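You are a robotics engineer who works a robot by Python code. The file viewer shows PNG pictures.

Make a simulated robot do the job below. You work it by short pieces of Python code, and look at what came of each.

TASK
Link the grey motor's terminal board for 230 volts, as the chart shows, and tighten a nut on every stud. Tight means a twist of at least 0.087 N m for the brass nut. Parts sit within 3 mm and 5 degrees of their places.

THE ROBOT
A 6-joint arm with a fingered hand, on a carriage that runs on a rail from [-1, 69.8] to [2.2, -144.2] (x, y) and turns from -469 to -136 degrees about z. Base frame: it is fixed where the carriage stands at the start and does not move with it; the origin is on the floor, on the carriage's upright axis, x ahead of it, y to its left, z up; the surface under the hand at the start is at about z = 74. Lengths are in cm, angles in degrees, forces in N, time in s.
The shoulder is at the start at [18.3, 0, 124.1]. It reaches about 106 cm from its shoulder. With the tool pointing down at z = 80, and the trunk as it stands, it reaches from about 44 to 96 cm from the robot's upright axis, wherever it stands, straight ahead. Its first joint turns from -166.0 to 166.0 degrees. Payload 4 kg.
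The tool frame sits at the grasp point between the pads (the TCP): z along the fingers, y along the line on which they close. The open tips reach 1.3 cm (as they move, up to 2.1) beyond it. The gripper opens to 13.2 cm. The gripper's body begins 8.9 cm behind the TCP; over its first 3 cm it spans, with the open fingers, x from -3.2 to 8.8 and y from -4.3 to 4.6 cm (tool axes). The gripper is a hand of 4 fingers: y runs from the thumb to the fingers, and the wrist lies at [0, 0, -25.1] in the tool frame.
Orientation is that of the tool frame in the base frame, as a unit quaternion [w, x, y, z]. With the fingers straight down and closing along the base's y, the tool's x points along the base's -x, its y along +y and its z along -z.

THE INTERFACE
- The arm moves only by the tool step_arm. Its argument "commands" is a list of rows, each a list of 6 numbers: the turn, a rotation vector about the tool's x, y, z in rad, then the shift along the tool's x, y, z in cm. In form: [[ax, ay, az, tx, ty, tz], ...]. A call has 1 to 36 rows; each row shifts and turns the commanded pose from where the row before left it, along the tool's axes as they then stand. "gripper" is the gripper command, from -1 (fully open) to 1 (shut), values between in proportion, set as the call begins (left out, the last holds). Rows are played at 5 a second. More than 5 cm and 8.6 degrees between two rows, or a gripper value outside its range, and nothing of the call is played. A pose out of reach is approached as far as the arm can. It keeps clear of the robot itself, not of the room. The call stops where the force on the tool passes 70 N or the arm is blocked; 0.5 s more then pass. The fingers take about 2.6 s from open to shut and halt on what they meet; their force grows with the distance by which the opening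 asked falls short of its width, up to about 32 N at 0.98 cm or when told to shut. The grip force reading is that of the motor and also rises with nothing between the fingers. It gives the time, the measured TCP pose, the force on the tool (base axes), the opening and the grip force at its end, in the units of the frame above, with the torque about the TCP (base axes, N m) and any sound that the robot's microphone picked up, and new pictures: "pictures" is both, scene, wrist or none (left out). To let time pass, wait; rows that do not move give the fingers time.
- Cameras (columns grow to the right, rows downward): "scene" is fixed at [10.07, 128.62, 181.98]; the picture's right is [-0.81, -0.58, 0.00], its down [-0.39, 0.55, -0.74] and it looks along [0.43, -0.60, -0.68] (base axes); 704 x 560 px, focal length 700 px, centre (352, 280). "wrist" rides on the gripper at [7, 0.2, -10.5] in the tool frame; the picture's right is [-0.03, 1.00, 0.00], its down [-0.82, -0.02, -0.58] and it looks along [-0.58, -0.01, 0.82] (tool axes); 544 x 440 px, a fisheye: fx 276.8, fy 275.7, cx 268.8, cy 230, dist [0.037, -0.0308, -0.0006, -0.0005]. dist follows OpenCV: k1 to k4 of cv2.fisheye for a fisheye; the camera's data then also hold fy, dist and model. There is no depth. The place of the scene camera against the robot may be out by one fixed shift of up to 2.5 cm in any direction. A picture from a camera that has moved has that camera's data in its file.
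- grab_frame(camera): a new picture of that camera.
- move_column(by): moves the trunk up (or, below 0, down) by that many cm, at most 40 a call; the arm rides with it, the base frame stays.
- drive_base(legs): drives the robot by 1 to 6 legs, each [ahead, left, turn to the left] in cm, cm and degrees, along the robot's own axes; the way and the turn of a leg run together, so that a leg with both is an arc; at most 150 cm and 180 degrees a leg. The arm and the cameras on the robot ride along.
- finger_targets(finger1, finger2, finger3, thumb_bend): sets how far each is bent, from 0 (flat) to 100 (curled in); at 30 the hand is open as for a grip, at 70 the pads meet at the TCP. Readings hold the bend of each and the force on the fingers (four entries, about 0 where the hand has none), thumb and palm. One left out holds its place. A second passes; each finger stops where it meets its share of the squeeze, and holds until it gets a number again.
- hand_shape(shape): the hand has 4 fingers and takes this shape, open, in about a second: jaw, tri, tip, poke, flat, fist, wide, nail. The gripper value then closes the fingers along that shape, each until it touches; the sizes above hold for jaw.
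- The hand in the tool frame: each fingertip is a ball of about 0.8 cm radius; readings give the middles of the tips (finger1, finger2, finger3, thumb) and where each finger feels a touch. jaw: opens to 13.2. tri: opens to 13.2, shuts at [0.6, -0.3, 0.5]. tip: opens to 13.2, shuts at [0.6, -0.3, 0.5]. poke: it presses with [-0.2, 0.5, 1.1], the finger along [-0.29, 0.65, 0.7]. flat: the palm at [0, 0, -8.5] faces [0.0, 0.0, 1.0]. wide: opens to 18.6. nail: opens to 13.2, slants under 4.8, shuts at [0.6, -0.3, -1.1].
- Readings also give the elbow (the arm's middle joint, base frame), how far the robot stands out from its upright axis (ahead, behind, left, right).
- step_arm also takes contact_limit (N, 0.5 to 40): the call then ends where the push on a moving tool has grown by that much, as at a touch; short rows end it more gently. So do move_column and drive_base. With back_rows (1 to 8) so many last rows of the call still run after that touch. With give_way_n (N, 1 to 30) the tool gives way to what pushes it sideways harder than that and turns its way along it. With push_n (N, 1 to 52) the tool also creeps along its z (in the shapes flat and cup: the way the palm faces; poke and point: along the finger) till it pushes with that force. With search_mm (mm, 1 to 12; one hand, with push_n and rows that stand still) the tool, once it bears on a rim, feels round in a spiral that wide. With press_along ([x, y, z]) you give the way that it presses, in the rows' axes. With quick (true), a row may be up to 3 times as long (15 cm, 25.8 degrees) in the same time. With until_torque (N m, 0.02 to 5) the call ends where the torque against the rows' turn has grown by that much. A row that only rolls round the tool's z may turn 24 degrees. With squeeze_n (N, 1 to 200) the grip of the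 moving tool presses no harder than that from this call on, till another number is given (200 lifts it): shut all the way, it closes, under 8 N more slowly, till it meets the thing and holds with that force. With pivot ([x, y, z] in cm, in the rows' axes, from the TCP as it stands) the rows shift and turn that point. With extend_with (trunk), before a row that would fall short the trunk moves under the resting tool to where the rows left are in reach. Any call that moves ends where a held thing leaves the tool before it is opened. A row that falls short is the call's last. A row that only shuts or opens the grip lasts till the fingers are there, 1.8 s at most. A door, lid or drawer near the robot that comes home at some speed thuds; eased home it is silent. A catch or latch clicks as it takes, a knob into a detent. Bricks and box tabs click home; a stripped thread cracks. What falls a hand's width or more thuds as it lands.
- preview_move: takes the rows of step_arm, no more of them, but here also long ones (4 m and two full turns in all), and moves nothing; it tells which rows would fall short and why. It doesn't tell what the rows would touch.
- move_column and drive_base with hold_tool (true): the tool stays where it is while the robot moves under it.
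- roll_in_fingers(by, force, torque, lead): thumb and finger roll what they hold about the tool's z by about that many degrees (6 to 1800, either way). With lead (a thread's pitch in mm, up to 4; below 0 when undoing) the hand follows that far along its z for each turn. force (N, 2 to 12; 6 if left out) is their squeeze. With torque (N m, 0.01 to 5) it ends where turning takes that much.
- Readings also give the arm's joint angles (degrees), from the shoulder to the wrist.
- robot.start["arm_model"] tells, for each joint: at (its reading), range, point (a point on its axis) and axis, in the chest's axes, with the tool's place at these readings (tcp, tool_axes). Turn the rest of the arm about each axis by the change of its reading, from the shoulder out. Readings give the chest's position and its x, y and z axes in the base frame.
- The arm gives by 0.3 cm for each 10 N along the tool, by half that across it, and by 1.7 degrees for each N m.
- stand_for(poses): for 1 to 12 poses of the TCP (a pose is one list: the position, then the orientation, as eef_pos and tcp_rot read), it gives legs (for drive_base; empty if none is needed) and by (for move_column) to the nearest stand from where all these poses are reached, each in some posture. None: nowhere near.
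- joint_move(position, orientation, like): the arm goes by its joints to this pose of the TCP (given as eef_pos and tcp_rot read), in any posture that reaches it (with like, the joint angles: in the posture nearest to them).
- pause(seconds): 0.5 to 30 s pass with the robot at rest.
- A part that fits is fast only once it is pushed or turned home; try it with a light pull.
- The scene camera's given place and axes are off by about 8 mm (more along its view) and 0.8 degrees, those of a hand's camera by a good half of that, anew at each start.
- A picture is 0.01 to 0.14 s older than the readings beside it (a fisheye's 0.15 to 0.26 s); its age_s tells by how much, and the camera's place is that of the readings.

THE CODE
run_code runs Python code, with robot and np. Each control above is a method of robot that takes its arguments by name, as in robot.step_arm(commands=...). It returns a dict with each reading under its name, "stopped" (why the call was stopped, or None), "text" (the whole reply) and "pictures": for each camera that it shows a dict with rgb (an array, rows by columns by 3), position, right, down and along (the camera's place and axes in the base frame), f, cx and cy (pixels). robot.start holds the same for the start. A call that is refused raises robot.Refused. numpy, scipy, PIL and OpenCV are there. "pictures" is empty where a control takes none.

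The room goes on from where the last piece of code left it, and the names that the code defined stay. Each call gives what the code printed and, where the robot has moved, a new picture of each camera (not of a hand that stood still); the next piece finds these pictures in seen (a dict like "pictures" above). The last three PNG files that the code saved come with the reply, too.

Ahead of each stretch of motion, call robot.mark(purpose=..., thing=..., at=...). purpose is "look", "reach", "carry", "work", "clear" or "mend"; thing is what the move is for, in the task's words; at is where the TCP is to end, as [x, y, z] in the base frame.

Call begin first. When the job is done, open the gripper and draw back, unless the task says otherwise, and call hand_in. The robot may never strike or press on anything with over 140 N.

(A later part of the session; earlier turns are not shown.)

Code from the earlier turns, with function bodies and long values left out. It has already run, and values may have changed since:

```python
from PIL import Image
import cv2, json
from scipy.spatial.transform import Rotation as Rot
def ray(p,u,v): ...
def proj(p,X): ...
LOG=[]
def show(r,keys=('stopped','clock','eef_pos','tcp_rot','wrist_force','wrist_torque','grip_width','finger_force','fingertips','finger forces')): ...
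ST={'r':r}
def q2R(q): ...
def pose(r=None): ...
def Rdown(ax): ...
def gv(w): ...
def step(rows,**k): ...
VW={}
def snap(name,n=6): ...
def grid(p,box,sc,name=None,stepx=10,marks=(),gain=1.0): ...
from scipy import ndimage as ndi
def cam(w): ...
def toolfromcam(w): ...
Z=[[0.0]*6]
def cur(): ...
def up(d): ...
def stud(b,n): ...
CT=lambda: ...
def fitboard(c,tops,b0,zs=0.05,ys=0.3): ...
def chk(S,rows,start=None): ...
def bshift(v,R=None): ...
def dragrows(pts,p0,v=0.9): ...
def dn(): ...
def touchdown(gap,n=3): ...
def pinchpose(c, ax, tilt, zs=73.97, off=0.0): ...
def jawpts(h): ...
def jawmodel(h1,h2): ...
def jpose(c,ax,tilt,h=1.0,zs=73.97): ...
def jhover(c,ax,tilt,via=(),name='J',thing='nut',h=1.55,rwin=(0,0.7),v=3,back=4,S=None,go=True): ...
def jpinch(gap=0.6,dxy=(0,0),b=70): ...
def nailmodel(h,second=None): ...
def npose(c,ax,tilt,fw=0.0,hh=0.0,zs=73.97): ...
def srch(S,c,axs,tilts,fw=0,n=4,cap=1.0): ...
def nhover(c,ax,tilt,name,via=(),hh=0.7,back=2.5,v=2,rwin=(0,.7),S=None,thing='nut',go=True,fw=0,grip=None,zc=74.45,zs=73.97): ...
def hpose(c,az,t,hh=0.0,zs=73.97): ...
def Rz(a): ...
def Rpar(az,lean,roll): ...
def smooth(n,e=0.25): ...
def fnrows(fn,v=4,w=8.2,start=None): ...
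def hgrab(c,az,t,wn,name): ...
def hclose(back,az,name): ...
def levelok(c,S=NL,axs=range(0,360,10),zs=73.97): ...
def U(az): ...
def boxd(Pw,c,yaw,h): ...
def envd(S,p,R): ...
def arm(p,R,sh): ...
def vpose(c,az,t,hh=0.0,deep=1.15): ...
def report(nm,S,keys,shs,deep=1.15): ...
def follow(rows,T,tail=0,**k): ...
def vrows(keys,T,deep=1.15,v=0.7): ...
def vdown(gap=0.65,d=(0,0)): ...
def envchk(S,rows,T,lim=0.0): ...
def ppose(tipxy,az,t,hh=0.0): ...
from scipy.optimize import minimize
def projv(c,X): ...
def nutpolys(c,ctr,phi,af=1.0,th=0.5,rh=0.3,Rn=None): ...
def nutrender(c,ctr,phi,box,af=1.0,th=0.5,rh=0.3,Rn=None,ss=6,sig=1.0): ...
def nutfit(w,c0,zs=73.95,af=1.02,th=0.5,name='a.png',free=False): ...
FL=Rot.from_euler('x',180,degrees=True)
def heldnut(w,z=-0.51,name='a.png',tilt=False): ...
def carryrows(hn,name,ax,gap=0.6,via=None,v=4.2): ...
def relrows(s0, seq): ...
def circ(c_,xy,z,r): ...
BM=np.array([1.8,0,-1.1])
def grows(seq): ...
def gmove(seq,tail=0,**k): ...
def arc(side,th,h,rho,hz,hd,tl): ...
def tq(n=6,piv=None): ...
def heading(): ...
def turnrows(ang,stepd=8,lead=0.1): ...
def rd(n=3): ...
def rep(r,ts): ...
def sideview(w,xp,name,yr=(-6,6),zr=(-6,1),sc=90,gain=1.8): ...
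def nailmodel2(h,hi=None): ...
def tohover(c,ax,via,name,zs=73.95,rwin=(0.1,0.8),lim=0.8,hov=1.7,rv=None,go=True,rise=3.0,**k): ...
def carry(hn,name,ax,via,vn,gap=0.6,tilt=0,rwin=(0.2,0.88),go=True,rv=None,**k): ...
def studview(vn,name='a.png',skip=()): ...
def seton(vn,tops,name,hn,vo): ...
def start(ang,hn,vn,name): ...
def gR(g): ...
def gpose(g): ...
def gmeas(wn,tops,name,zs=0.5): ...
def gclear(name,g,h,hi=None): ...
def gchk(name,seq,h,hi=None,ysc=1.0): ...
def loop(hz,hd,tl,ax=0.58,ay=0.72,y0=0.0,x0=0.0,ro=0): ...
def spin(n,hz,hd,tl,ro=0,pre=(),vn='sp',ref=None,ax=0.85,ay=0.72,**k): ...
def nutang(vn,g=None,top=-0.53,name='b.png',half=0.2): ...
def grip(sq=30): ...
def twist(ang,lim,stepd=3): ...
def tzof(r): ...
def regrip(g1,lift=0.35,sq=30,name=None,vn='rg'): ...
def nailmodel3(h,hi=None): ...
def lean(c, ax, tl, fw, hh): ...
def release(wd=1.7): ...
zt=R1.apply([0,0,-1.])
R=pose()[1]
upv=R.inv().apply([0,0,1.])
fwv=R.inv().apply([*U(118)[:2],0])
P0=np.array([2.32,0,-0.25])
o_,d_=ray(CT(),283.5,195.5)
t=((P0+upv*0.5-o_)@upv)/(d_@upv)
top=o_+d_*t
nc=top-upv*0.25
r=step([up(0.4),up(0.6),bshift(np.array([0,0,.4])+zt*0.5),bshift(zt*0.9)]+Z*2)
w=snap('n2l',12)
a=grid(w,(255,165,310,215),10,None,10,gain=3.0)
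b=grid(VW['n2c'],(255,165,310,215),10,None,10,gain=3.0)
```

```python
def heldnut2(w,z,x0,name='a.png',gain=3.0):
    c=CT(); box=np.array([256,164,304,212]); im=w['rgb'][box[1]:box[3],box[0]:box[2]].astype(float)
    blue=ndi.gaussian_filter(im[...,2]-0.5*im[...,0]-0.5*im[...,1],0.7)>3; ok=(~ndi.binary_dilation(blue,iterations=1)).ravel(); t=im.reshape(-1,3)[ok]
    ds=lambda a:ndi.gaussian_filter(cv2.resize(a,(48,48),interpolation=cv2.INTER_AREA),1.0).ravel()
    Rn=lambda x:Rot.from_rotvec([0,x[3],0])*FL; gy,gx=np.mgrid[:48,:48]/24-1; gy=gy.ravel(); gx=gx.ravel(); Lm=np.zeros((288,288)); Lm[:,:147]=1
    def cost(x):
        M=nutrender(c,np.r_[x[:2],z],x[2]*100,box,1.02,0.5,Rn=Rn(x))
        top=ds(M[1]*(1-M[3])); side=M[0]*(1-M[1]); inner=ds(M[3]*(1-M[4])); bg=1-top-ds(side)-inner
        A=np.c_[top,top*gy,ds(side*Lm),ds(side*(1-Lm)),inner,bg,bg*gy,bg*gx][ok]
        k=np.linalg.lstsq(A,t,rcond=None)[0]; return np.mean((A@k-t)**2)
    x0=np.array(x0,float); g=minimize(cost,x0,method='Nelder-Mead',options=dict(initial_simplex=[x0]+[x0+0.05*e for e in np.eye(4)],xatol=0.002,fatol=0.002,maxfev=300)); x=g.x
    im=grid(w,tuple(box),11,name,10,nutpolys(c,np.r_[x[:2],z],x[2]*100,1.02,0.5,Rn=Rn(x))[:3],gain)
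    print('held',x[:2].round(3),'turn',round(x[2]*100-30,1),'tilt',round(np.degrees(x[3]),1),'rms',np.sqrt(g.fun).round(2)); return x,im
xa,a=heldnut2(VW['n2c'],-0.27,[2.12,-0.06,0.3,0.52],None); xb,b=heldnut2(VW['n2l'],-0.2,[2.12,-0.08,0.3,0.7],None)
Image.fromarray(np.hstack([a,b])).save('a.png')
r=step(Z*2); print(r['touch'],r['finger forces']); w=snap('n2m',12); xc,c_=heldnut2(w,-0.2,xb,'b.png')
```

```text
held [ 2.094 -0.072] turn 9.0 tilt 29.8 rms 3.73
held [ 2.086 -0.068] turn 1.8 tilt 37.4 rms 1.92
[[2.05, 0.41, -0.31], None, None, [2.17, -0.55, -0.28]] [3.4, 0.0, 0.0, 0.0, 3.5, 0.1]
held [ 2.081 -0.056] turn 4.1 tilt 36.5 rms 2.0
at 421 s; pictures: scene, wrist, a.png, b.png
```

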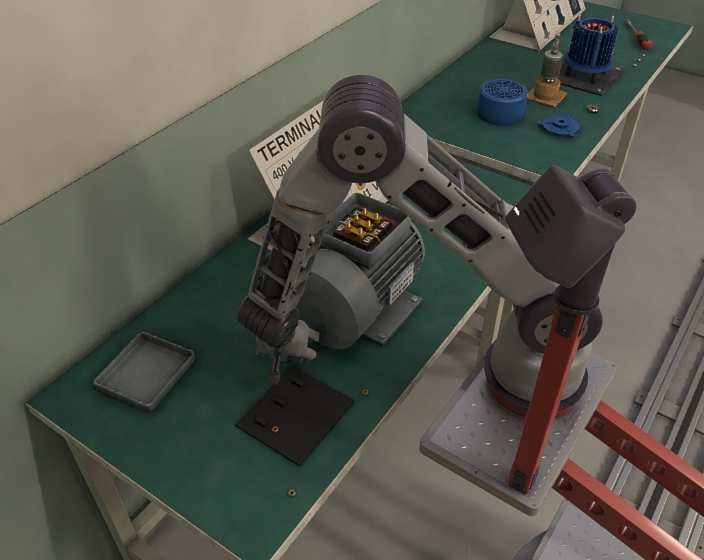

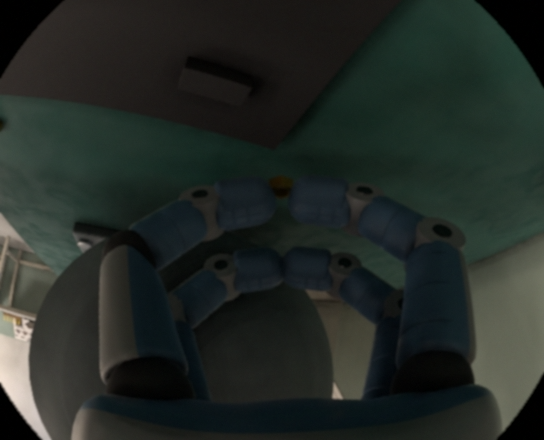

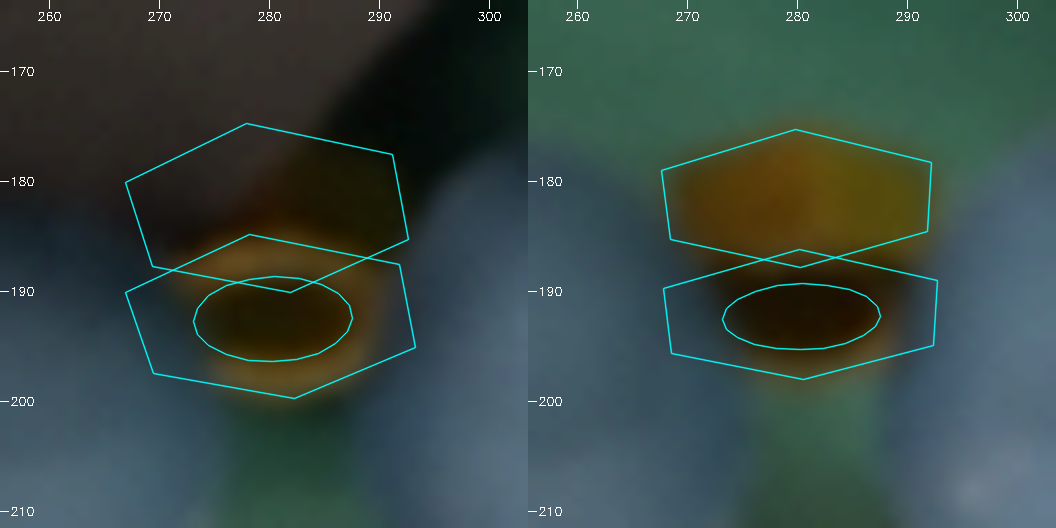

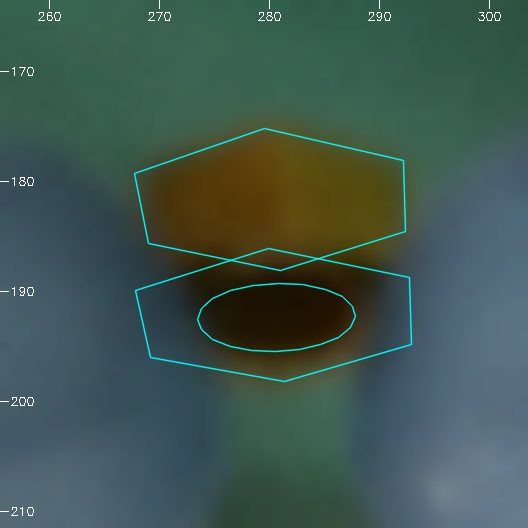

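```python
hn=np.array([2.08,-0.06,-0.2]); SH=nailmodel3(1.05,0.6)
p=cur()[0]; via=[(p+zt*7+[0,1,0]).tolist(),[72.5,69,96],[73,58,101.5]]
for ax in(124,132): 
    carry(hn,'V2',ax,via,'n2a',tilt=36,go=False,rwin=(0.3,0.85))
```

```text
{'motor': 1.72, 'mat': 3.13, 'ridge': 3.18, 'lid': 13.33} 16
every row is in reach
[[73.0, 49.9, 101.3], [73.0, 45.8, 101.2], [72.9, 41.9, 101.1], [72.9, 38.9, 100.8], [72.9, 37.0, 100.1], [72.9, 36.6, 99.2]]
{'motor': 1.72, 'mat': 3.13, 'ridge': 3.18, 'lid': 13.32} 16
every row is in reach
[[73.0, 50.0, 101.3], [73.1, 46.0, 101.2], [73.1, 42.0, 101.1], [73.1, 39.0, 100.8], [73.1, 37.2, 100.1], [73.1, 36.8, 99.2]]
at 421 s; pictures: scene, wrist
```

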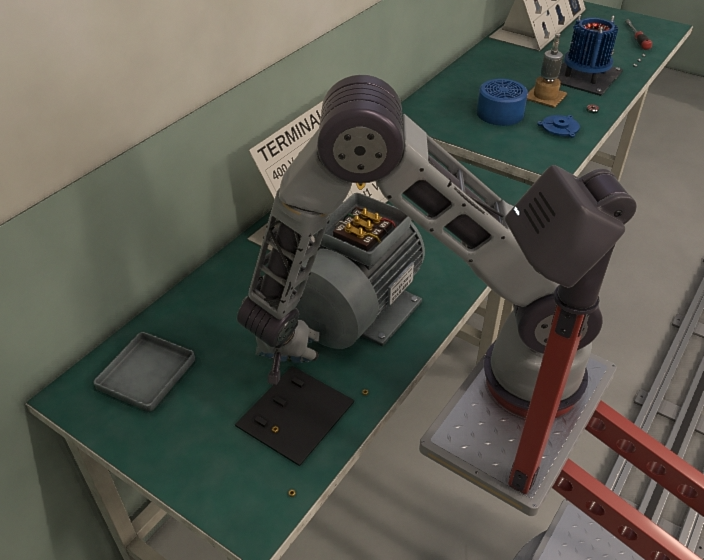

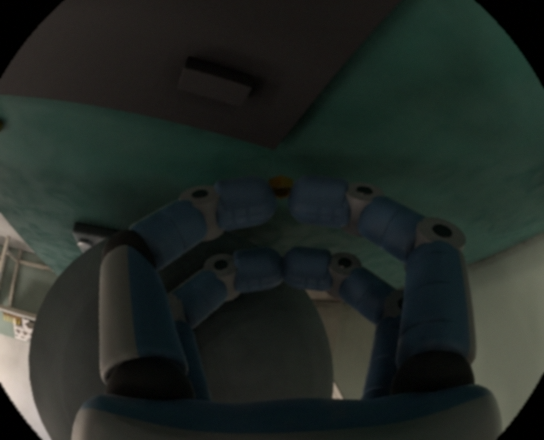

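```python
r=carry(hn,'V2',132,via,'n2a',tilt=36,rwin=(0.3,0.85))
a=grid(VW['n2a'],(255,155,310,215),10,None,10,gain=2.2); b=grid(VW['n2m'],(255,155,310,215),10,None,10,gain=3.0); Image.fromarray(np.hstack([b,a])).save('b.png')
```

```text
{'motor': 1.72, 'mat': 3.13, 'ridge': 3.18, 'lid': 13.32} 16
every row is in reach
[[73.0, 50.0, 101.3], [73.1, 46.0, 101.2], [73.1, 42.0, 101.1], [73.1, 39.0, 100.8], [73.1, 37.2, 100.1], [73.1, 36.8, 99.2]]
stopped: None | clock: 424.4 | eef_pos: [73.01, 37.09, 99.15] | wrist_force: [0.2, -0.2, 0.3] | finger forces: [4.0, 0.0, 0.0, 0.0, 3.8, 0.0] | touch: [[2.07, 0.57, -0.25], None, None, [2.1, -0.53, -0.35]] | joint angles: [0.4, 4.2, 0.0, 136.8, -65.5, 28.1, 14.0]
{'W1': [222.3, 151.9], 'V1': [269.4, 113.0], 'U1': [338.2, 62.3], 'V2': [276.5, 174.0], 'U2': [325.7, 146.1], 'W2': [389.5, 111.9]}
at 424 s; pictures: scene, wrist, a.png, b.png
```

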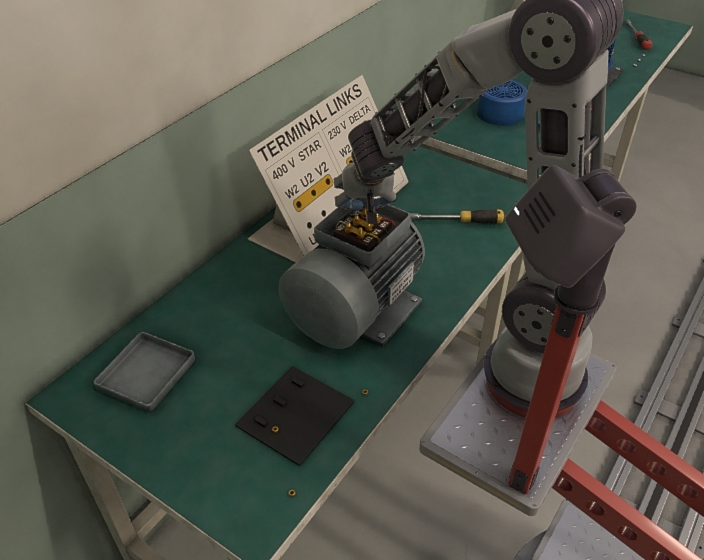

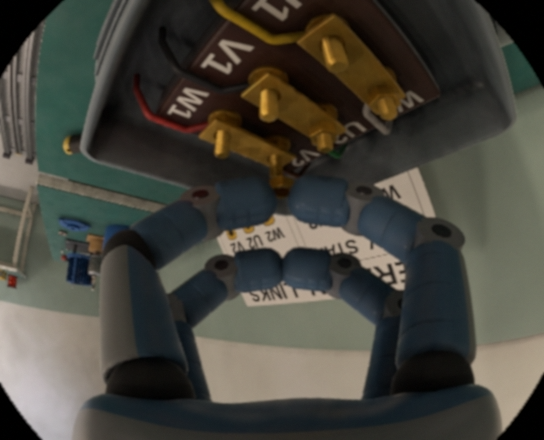

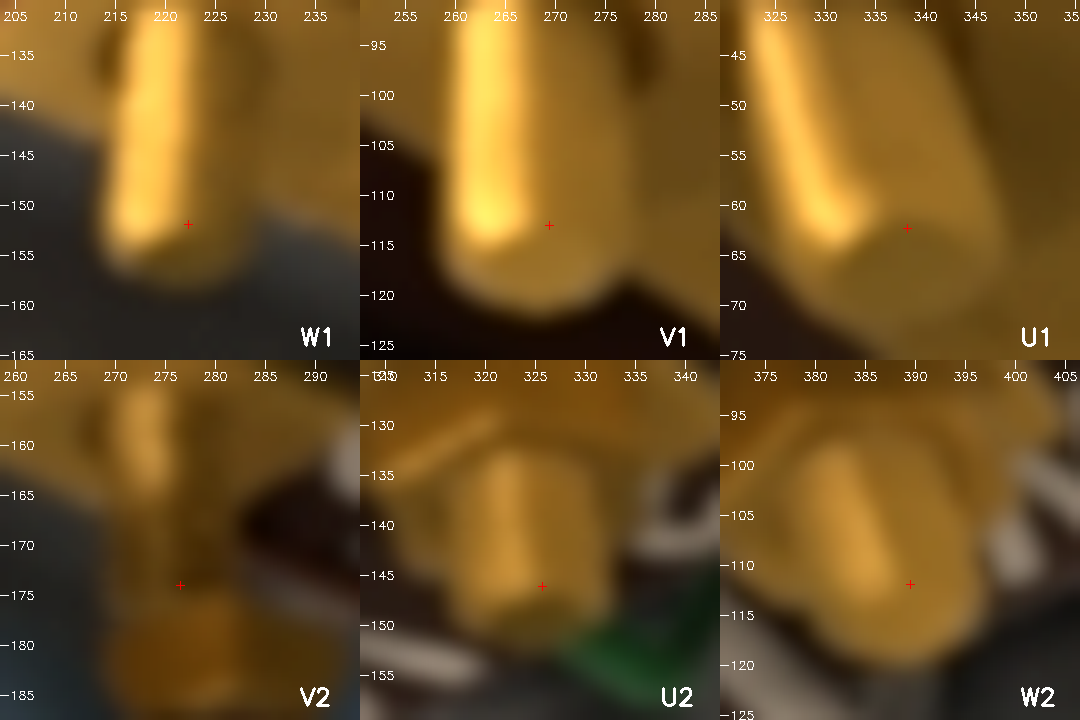

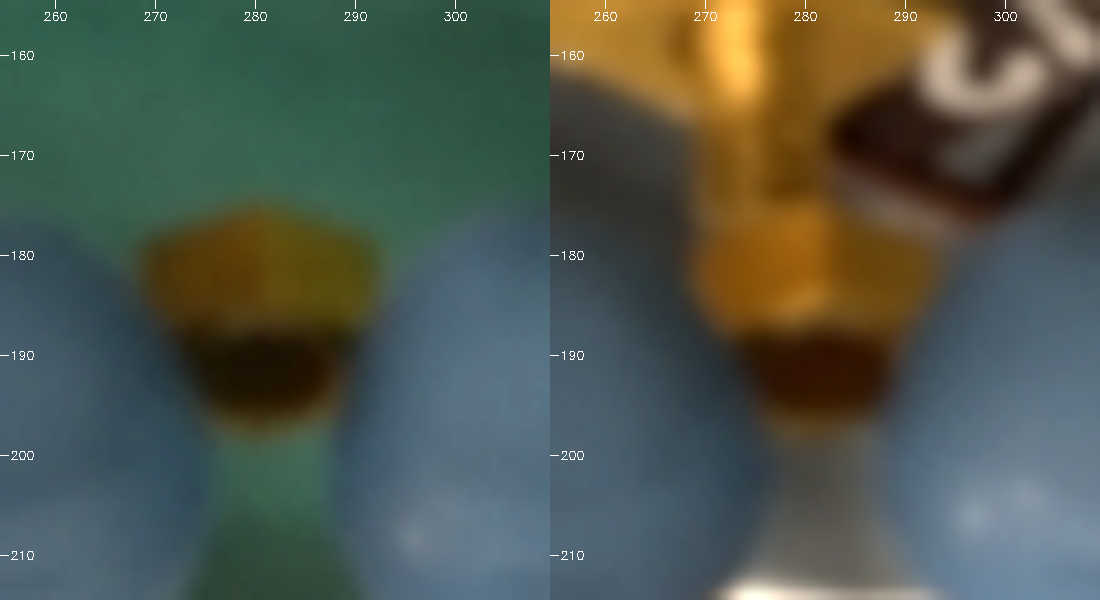

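```python
tops={'W1':(221.6,155.5),'V1':(268.3,117.5),'U1':(338.7,67),'U2':(325.2,149.7),'W2':(388.5,116.3)}
w=VW['n2a']; p,R=toolfromcam(w)
for zs in(0.05,0.5):
    x,e=fitboard(cam(w),tops,[70.43,40.87,0.7,97.28],zs=zs,ys=0.15); d=np.r_[stud(x,'V2'),x[3]]-(p+R.apply(hn)); print(x,e.round(1),Rdown(132).inv().apply(d),proj(cam(w),[*stud(x,'V2'),x[3]]))
```

```text
[70.466 40.795  0.546 97.397] [ 0.4 -0.2  1.4 -0.6 -2.   0.5 -0.4  0.2  1.  -0.4 -1.   2.3] [-0.312 -0.169  0.666] [275.877 177.147]
[70.453 40.804  0.557 97.413] [ 0.   0.1  1.1 -0.5 -1.9  0.2 -0.3  0.5  1.5 -0.2 -1.   0.3] [-0.297 -0.171  0.65 ] [275.829 177.294]
at 424 s; pictures: none, as the robot has not moved
```

```python
r=step([bshift([d[0]*.6,d[1]*.6,-0.08],R),bshift([d[0]*.4,d[1]*.4,-0.12],R)]+Z*2); show(r,('clock','eef_pos','mean force','finger forces'))
w=snap('n2b',12); studview('n2b')
```

```text
clock: 425.3 | eef_pos: [73.29, 36.53, 98.94] | mean force: [0.2, -0.02, -0.51] | finger forces: [3.9, 0.0, 0.1, 0.0, 3.9, 0.1]
{'W1': [224.3, 147.6], 'V1': [275.4, 105.2], 'U1': [350.6, 50.4], 'V2': [281.2, 171.5], 'U2': [334.0, 141.7], 'W2': [402.3, 105.5]}
at 425 s; pictures: scene, wrist, a.png
```

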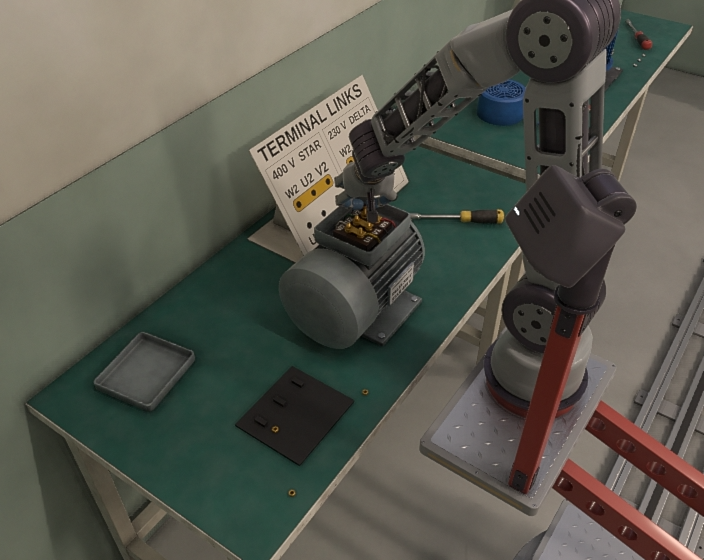

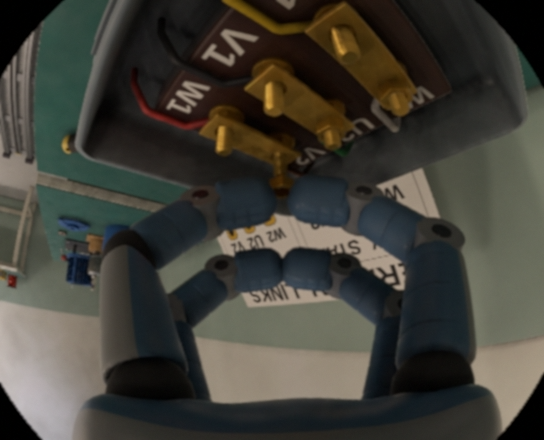

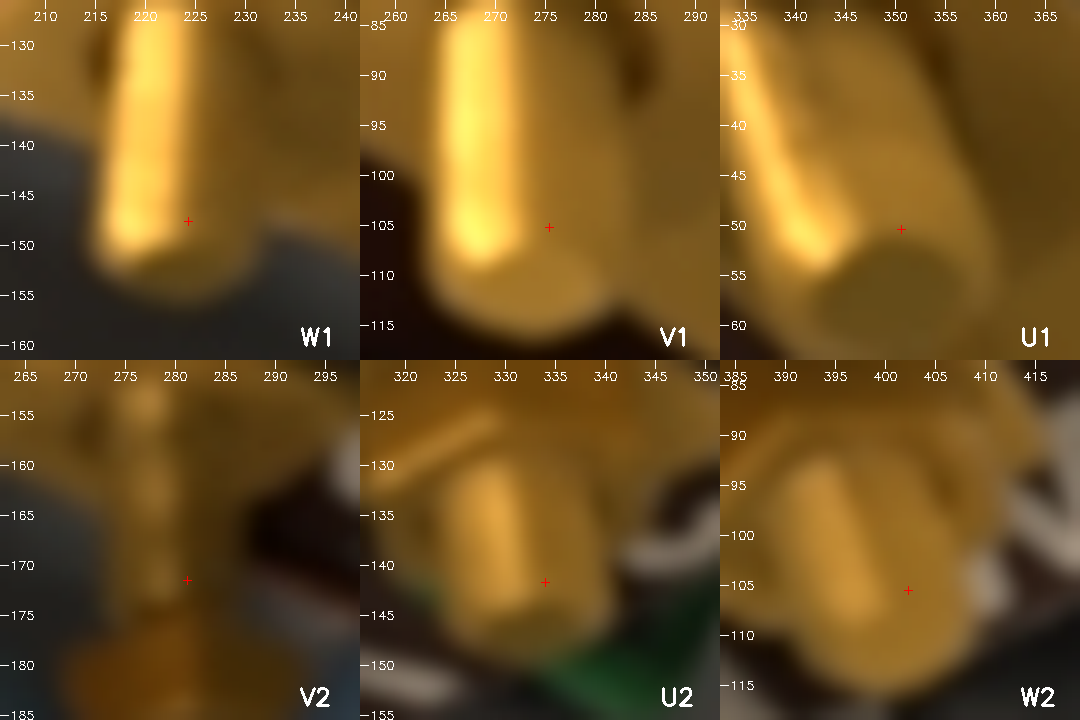

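```python
tops={'W1':(223.3,152.8),'V1':(273.7,111.6),'U1':(349.7,56.8),'U2':(332.8,146.8),'W2':(400.2,111.7)}
w=VW['n2b']; p,R=toolfromcam(w)
x,e=fitboard(cam(w),tops,[70.43,40.87,0.7,97.28],zs=0.3,ys=0.15); d=np.r_[stud(x,'V2'),x[3]]-(p+R.apply(hn)); print(x,e.round(1),Rdown(132).inv().apply(d))
dl=Rdown(132).inv().apply(d)
if np.abs(dl[:2]).max()<0.3:
    gap=dl[2]-0.25
    robot.mark(purpose='carry',thing='nut',at=(p+[d[0],d[1],-gap-0.55]).tolist())
    r=step([bshift([d[0],d[1],-gap*0.3],R),bshift([0,0,-gap*0.7],R)]+[bshift([0,0,-0.1],R)]*7,contact_limit=2.5); show(r,('stopped','clock','eef_pos','wrist_force','finger forces','touch'))
    r=step(Z*2); print(r['mean force'],'sank',p[2]-r['eef_pos'][2]-gap)
    w=snap('n2d',10); a=grid(w,(255,155,310,215),10,None,10,gain=2.5); b=grid(VW['n2b'],(255,155,310,215),10,None,10,gain=2.5); Image.fromarray(np.hstack([b,a])).save('a.png')
```

```text
[70.474 40.748  0.603 97.427] [-0.2 -0.1  0.6 -0.4 -1.3  1.1 -0.5  0.2  1.7 -0.9 -0.6  0.5] [ 0.234 -0.004  0.412]
stopped: None | clock: 427.3 | eef_pos: [73.11, 36.76, 98.24] | wrist_force: [-0.2, 1.2, 0.3] | finger forces: [4.0, 0.0, 0.0, 0.0, 3.5, 0.0] | touch: [[2.04, 0.45, -0.28], None, None, [2.24, -0.61, -0.4]]
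[0.48, 0.23, -0.66] sank 0.4973000000628218
at 428 s; pictures: scene, wrist, a.png
```

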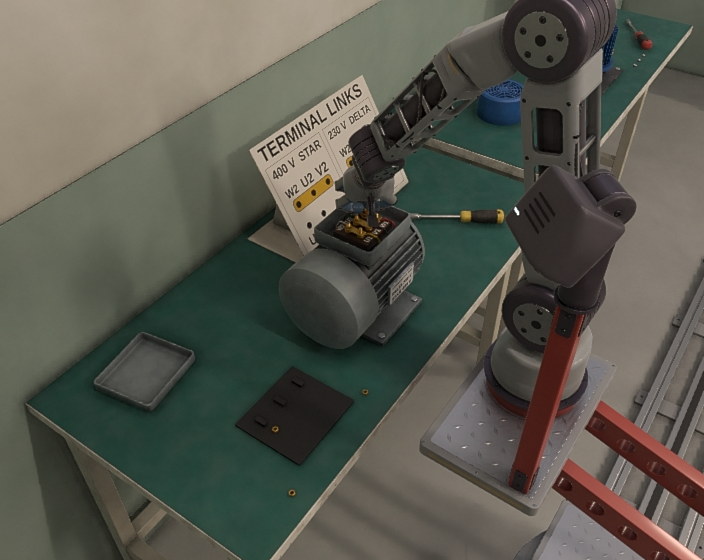

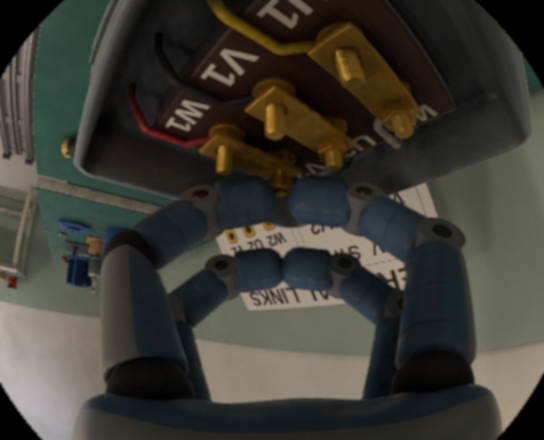

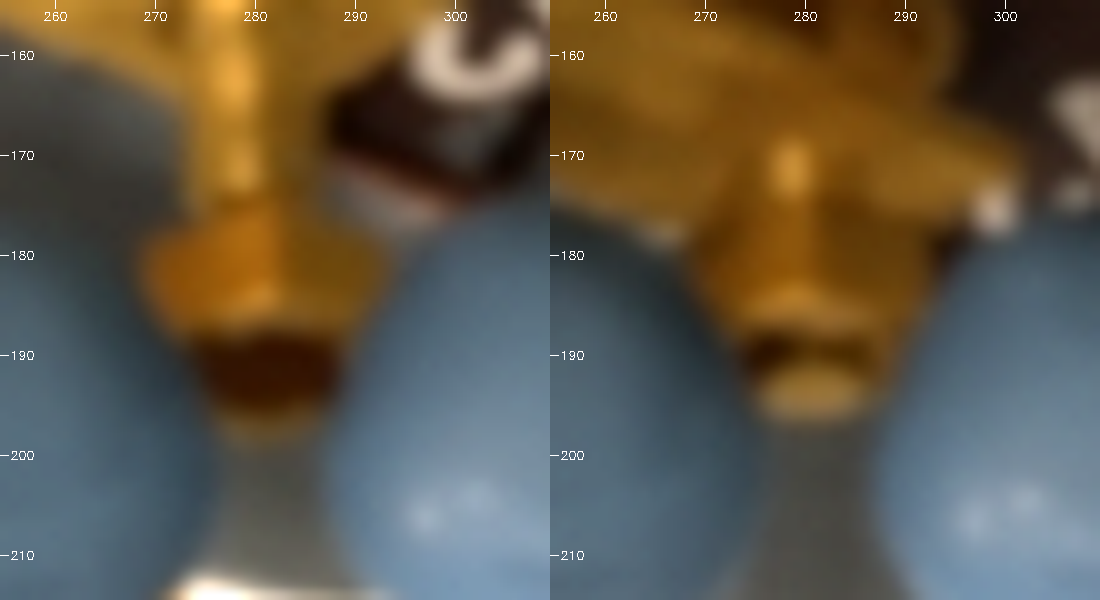

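```python
ST['g']=np.array([-0.3,-0.06,0.53,132,36,0])
robot.mark(purpose='reach',thing='nut',at=[73.3,36.6,96.8])
seq=[(-0.3,-0.06,0.53,132,36,0),(-0.2,-0.05,0.55,132.5,29,0),(0.0,-0.04,0.5,133,21.5,0),(0.25,-0.03,0.42,134,14,0),(0.5,-0.03,0.3,135,7,0)]
r=gmove(seq,tail=2,gripper=gv(1.0),squeeze_n=10); snap('n2e',10); studview('n2e')
gchk('V2',loop(0.07,135,7,ax=0.85),1.28,ysc=0.6)
```

```text
None 430.2 [73.5, 36.39, 96.86] F [-0.26, 0.44, -0.07] [0.1, 0.0, 0.0, 0.0, 0.0, 0.0] None
{'W1': [228.6, 144.4], 'V1': [282.5, 88.8], 'U1': [344.9, 32.3], 'V2': [283.6, 187.4], 'U2': [337.3, 141.9], 'W2': [395.8, 93.9]}
{'pinch+': (0.13, 'U2'), 'pinch-': (0.08, 'W1'), 'idle+': (0.23, 'wall'), 'idle-': (0.22, 'wall')}
at 430 s; pictures: scene, wrist, a.png
```

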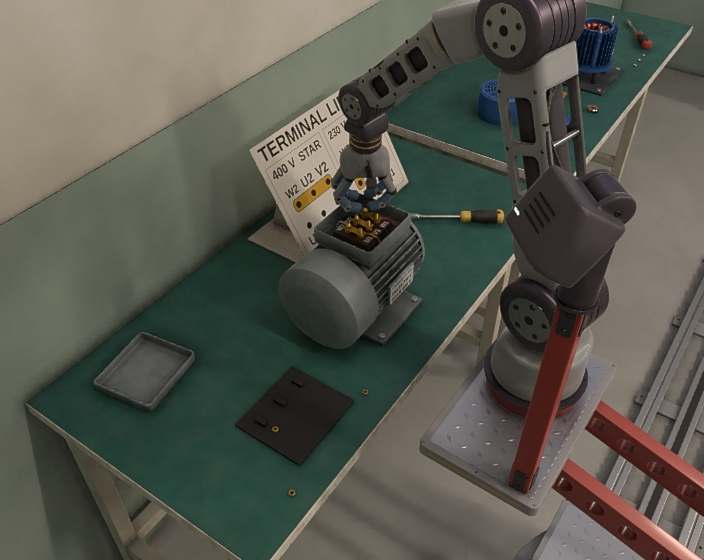

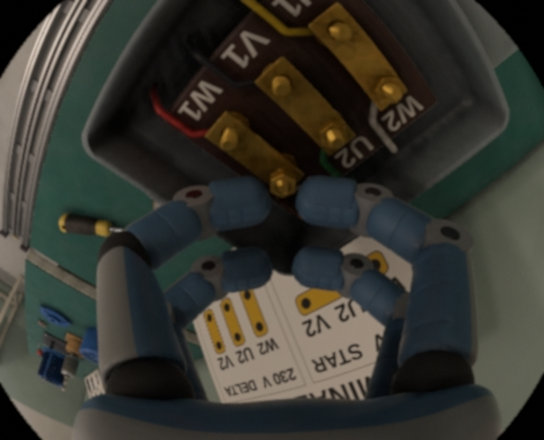

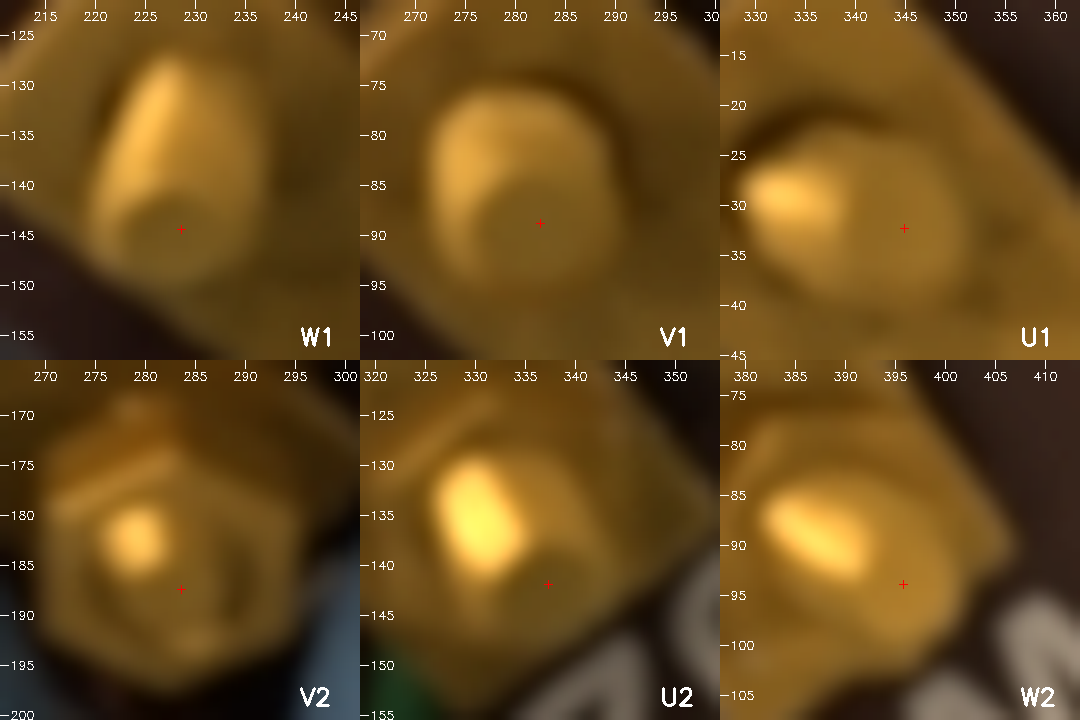

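```python
def rundown(hd,tl,ro,hz,ncyc=15,pre=(),vn='sp',ref=None,**k):
    y0=-0.009*ro; L=loop(hz,hd,tl,ax=0.85,ay=0.72,y0=y0,ro=ro); C=L[5:]+L[:5]; seq=list(pre)+C*ncyc; seq[-1]=(0.6,y0,hz,hd,tl,ro)
    robot.mark(purpose='work',thing='nut',at=pose()[0].tolist()); i=0; first=True
    while i<len(seq):
        j=min(len(seq),(len(pre) if first else i)+32); last=j==len(seq)
        r=gmove(seq[i:j],tail=2 if last else 0,**(k if first else {})); first=False; i=j
        if r['stopped'] or np.linalg.norm(r['wrist_force'])>3.5: print('halt at',i); break
    w=snap(vn,8); ims=[grid(w,(250,155,315,220),8,None,10,gain=2.0)]
    if ref: ims=[grid(VW[ref],(250,155,315,220),8,None,10,gain=2.0)]+ims
    Image.fromarray(np.hstack(ims)).save('a.png'); return r
g,x=gmeas('n2e',{'W1':(227.3,145.3),'V1':(282.3,89.5),'U1':(344.7,31.8),'V2':(282.4,189),'U2':(337.2,142.7),'W2':(395.5,94.5)},'V2')
if np.abs(g[:3]-ST['g'][:3]).max()<0.25:
    ST['g']=np.array([g[0],g[1],g[2],135,7,0])
    r=rundown(135,7,0,0.08,15,pre=[(0.75,0,0.1,135,7,0)],vn='n2f',ref='n2e')
```

```text
board [70.403 40.851  0.671 97.377] [ 0.1  0.2 -1.6 -0.4 -0.   0.9  1.  -1.1 -0.7  0.4  1.4 -0.2 -0.2  0.2] 
 g [  0.504   0.017   0.312 135.032   6.955  -0.057] cmd [  0.5   -0.03   0.3  135.     7.     0.  ]
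None 437.3 [73.78, 35.99, 96.63] F [0.4, -0.3, -0.7] [0.0, 0.0, 0.0, 0.0, 0.0, 0.1] None
None 444.1 [73.7, 35.9, 96.78] F [-0.1, -0.2, 0.8] [0.1, 0.0, 0.0, 0.0, 0.0, 0.0] None
None 451.0 [73.66, 35.94, 96.73] F [-0.2, -0.1, -0.3] [0.0, 0.1, 0.0, 0.1, 0.0, 0.0] None
None 456.5 [73.6, 36.27, 96.71] F [0.21, -0.05, 0.35] [0.2, 0.1, 0.1, 0.0, 0.0, 0.0] None
at 457 s; pictures: scene, wrist, a.png
```

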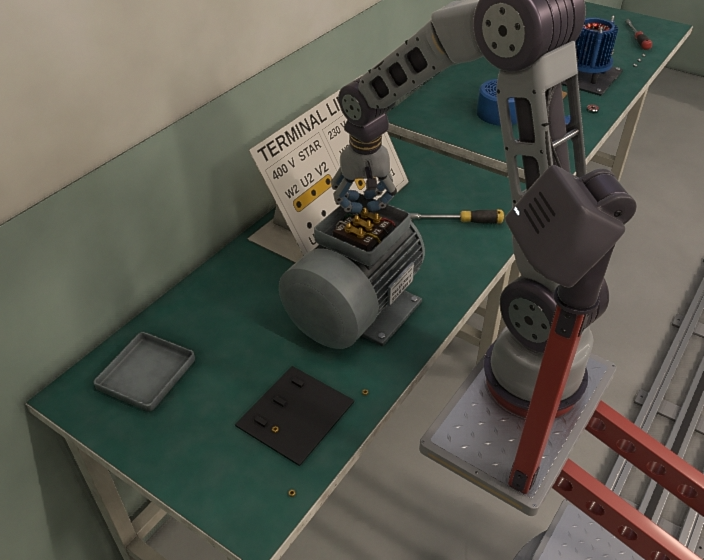

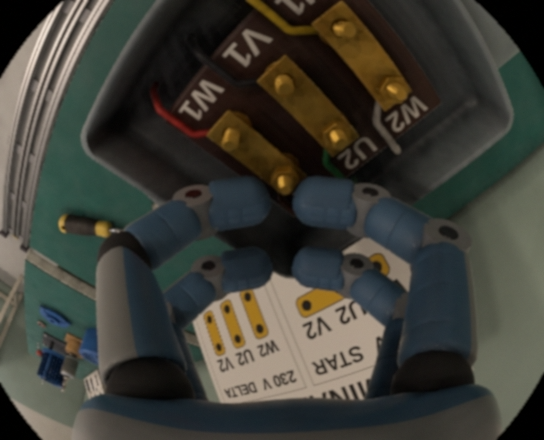

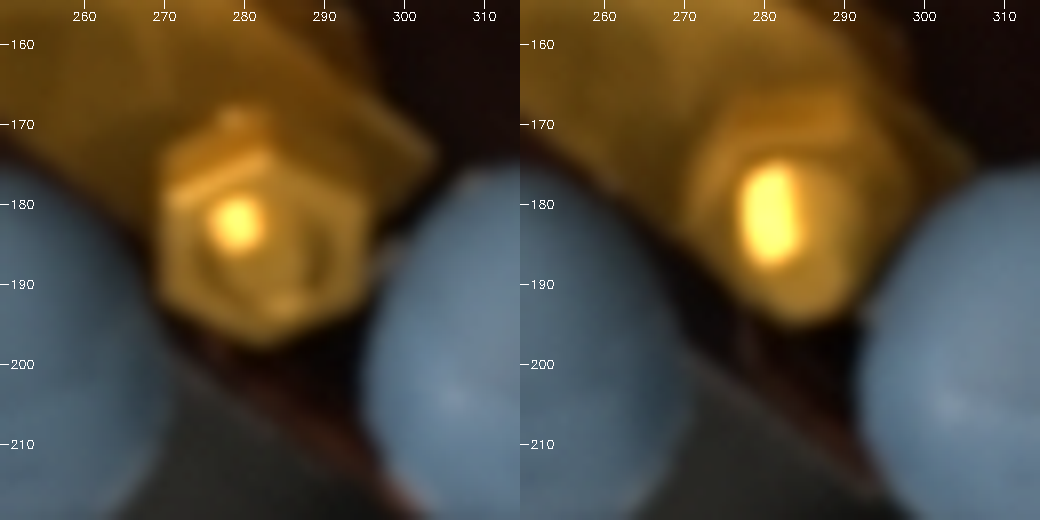

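```python
ST['g']=np.array([0.6,0.06,0.08,135,7,0]); ST['piv']=BM
robot.mark(purpose='work',thing='nut',at=pose()[0].tolist())
r=gmove([(0.35,0.03,0.12,143,7,0),(0.1,0,0.13,151,7,0),(-0.03,0,0.13,158,7,0)],contact_limit=4)
t0,fN=grip(30); snap('n2g',4)
if fN>18:
    r,ts=twist(45,0.11,4.1)
w=snap('n2i',6); a=grid(w,(255,165,310,220),9,None,10,gain=2.2); b=grid(VW['n2g'],(255,165,310,220),9,None,10,gain=2.2); Image.fromarray(np.hstack([b,a])).save('a.png')
```

```text
None 457.6 [73.59, 37.35, 96.75] F [-0.5, 0.5, 0.1] [0.0, 0.1, 0.0, 0.0, 0.0, 0.1] None
hd 158.1 [-0.008] mean -0.008 F [-0.8  1.1 -0.4] 26.9 24.6 [1.69, 0.68, -0.26] [2.04, -0.52, -0.29] 459.5
stopped in row 4: the torque grew by the amount asked; the commanded pose is now the measured one turned 10.2 pivot [ 1.86  0.08 -0.35]
hd 147.9 [0.046 0.008 0.032] mean 0.028 F [-1.3 -0.5 -0. ] 26.3 26.9 [2.06, 0.48, -0.31] [2.02, -0.49, -0.36] 462.4
at 462 s; pictures: scene, wrist, a.png
```

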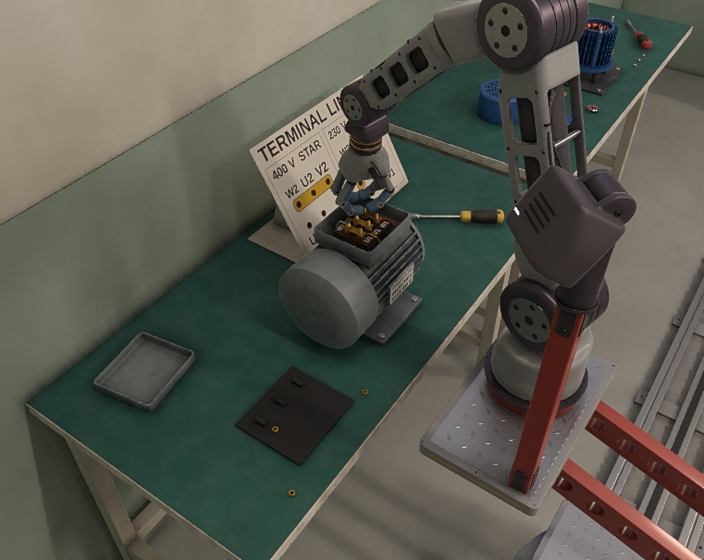

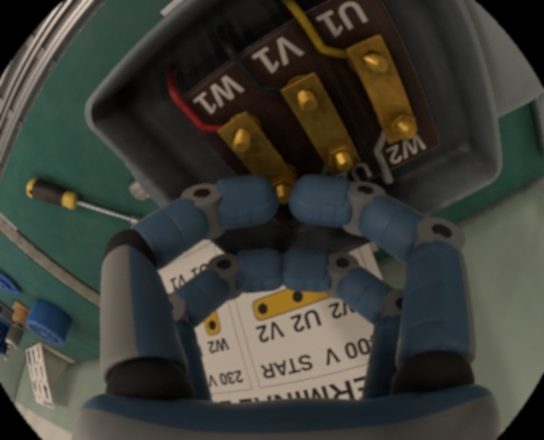

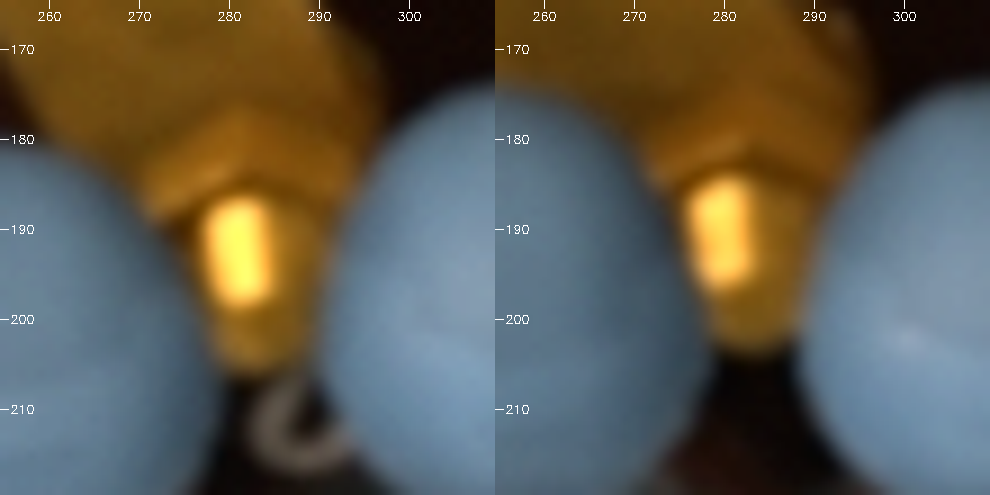

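```python
r,ts=twist(36,None,4.5)
w=snap('n2j',6); a=grid(w,(255,165,310,220),9,None,10,gain=2.2); b=grid(VW['n2i'],(255,165,310,220),9,None,10,gain=2.2); Image.fromarray(np.hstack([b,a])).save('a.png')
```

```text
None turned 36.0 pivot [ 2.04 -0.01 -0.35]
hd 111.9 [0.213 0.149 0.185] mean 0.182 F [-3.4  0.7  0. ] 27.1 26.8 [1.82, 0.49, -0.29] [2.22, -0.49, -0.32] 465.0
at 465 s; pictures: scene, wrist, a.png
```

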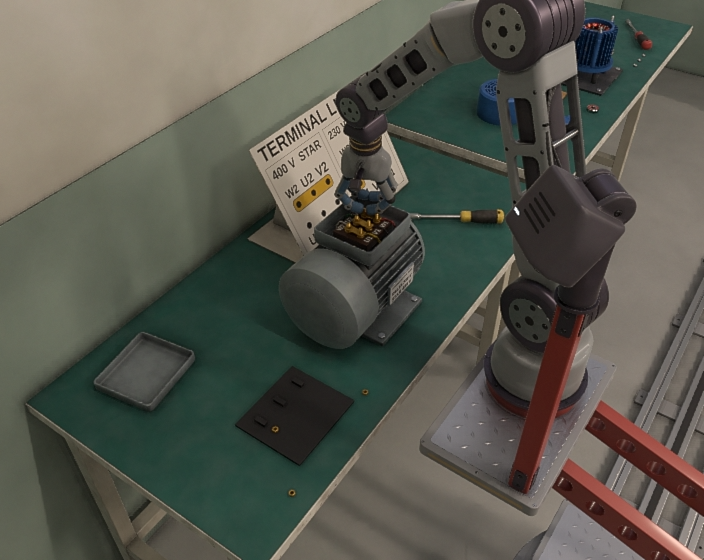

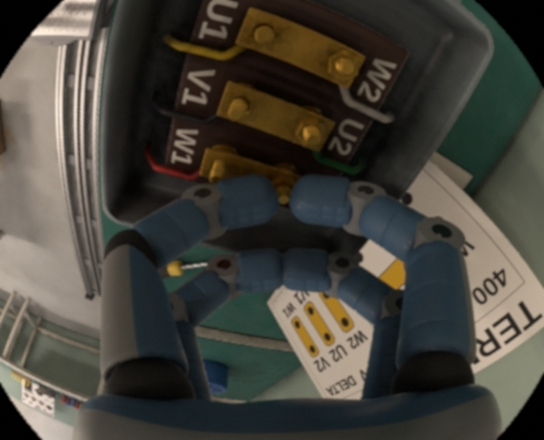

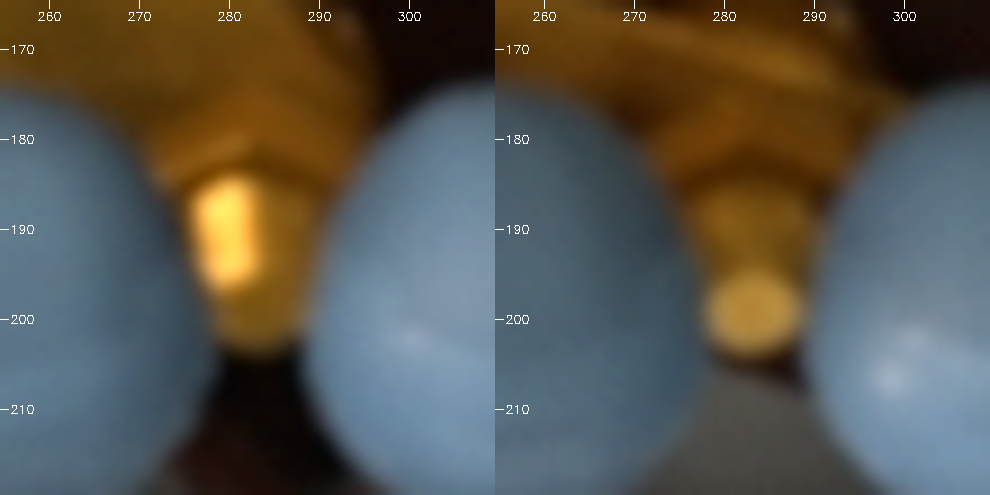

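```python
snap('n2j',10); studview('n2j')
for r in LOG[-3:]:
    R=q2R(r['tcp_rot']); d=R.apply(ST['piv'])/100; F=np.array(r.get('mean force') or r['wrist_force']); L=Rdown(112).inv()
    print(L.apply(np.array(r['wrist_torque'])-np.cross(d,F)).round(3),L.apply(F).round(1),r['finger forces'],r['touch'],r['fingertips'])
grid(VW['n2j'],(180,130,310,230),8,'b.png',10,gain=2.0)
```

```text
{'W1': [214.3, 175.8], 'V1': [234.4, 109.3], 'U1': [262.3, 30.2], 'V2': [282.1, 195.5], 'U2': [311.3, 135.3], 'W2': [346.2, 63.4]}
[ 0.012 -0.002 -0.213] [-3.1  1.1  0.3] [27.1, 0.0, 0.1, 0.1, 26.7, 0.0] [[1.74, 0.52, -0.35], None, None, [2.18, -0.49, -0.31]] [[1.85, 1.12, -1.1], [-1.76, 0.53, -1.28], [-1.73, -0.46, -1.3], [1.87, -0.91, -1.01]]
[-0.007  0.013 -0.149] [-3.3 -0.1 -0.1] [27.1, 0.0, 0.0, 0.1, 26.8, 0.1] [[1.84, 0.48, -0.26], None, None, [2.12, -0.45, -0.28]] [[1.85, 1.12, -1.1], [-1.76, 0.53, -1.28], [-1.73, -0.46, -1.3], [1.87, -0.91, -1.01]]
[ 0.003 -0.012 -0.185] [-3.4  0.7  0. ] [27.1, 0.0, 0.1, 0.0, 26.8, 0.1] [[1.82, 0.49, -0.29], None, None, [2.22, -0.49, -0.32]] [[1.85, 1.12, -1.1], [-1.76, 0.53, -1.28], [-1.73, -0.46, -1.3], [1.87, -0.91, -1.01]]
at 465 s; pictures: a.png, b.png
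```

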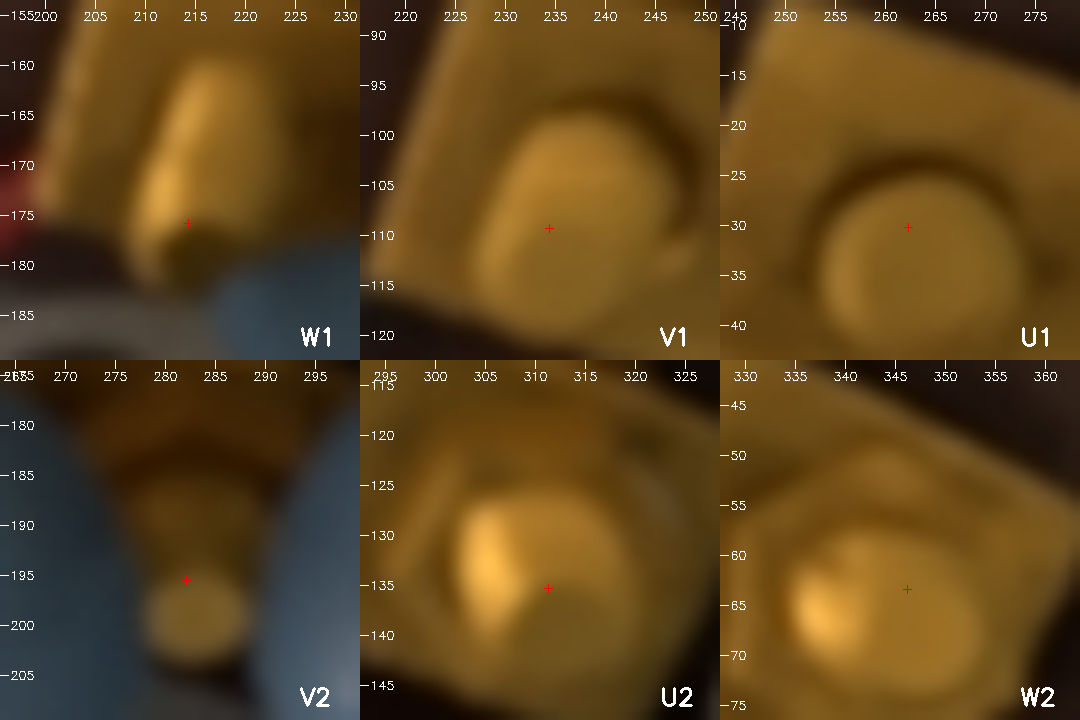

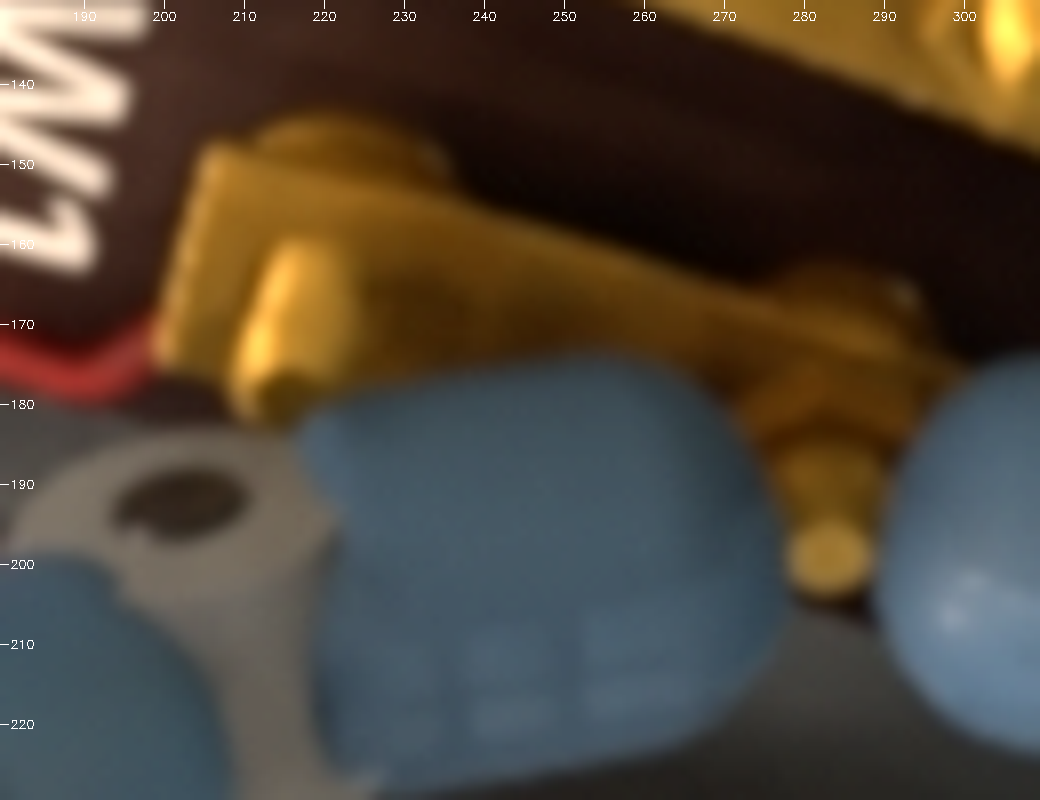

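```python
r,ts=twist(-2,None,2)
g,x=gmeas('n2j',{'W1':(215,179.5),'V1':(234.7,113.8),'U1':(264.2,34.5),'V2':(283,199.3),'U2':(312.4,140.7),'W2':(347.8,68)},'V2'); print(gclear('V2',g,1.0,0.5))
```

```text
None turned -1.8 pivot [ 2.02  0.   -0.35]
hd 113.6 [0.065 0.071 0.119] mean 0.085 F [-4.9  0.5 -0.1] 26.6 26.5 [1.97, 0.45, -0.27] [2.21, -0.47, -0.35] 466.2
board [70.511 40.756  0.575 97.376] [ 0.3  1.1  1.7  0.1 -1.3 -0.1 -0.4  0.9 -0.2 -2.   0.   0.2 -1.   0.2] 
 g [  0.075   0.015   0.15  111.95    7.043   0.162] cmd [ -0.03   0.     0.13 158.     7.     0.  ]
{'pinch+': (1.07, 'wall'), 'pinch-': (0.15, 'W1'), 'idle+': (0.45, 'wall'), 'idle-': (0.32, 'wall')}
at 466 s; pictures: scene, wrist
```

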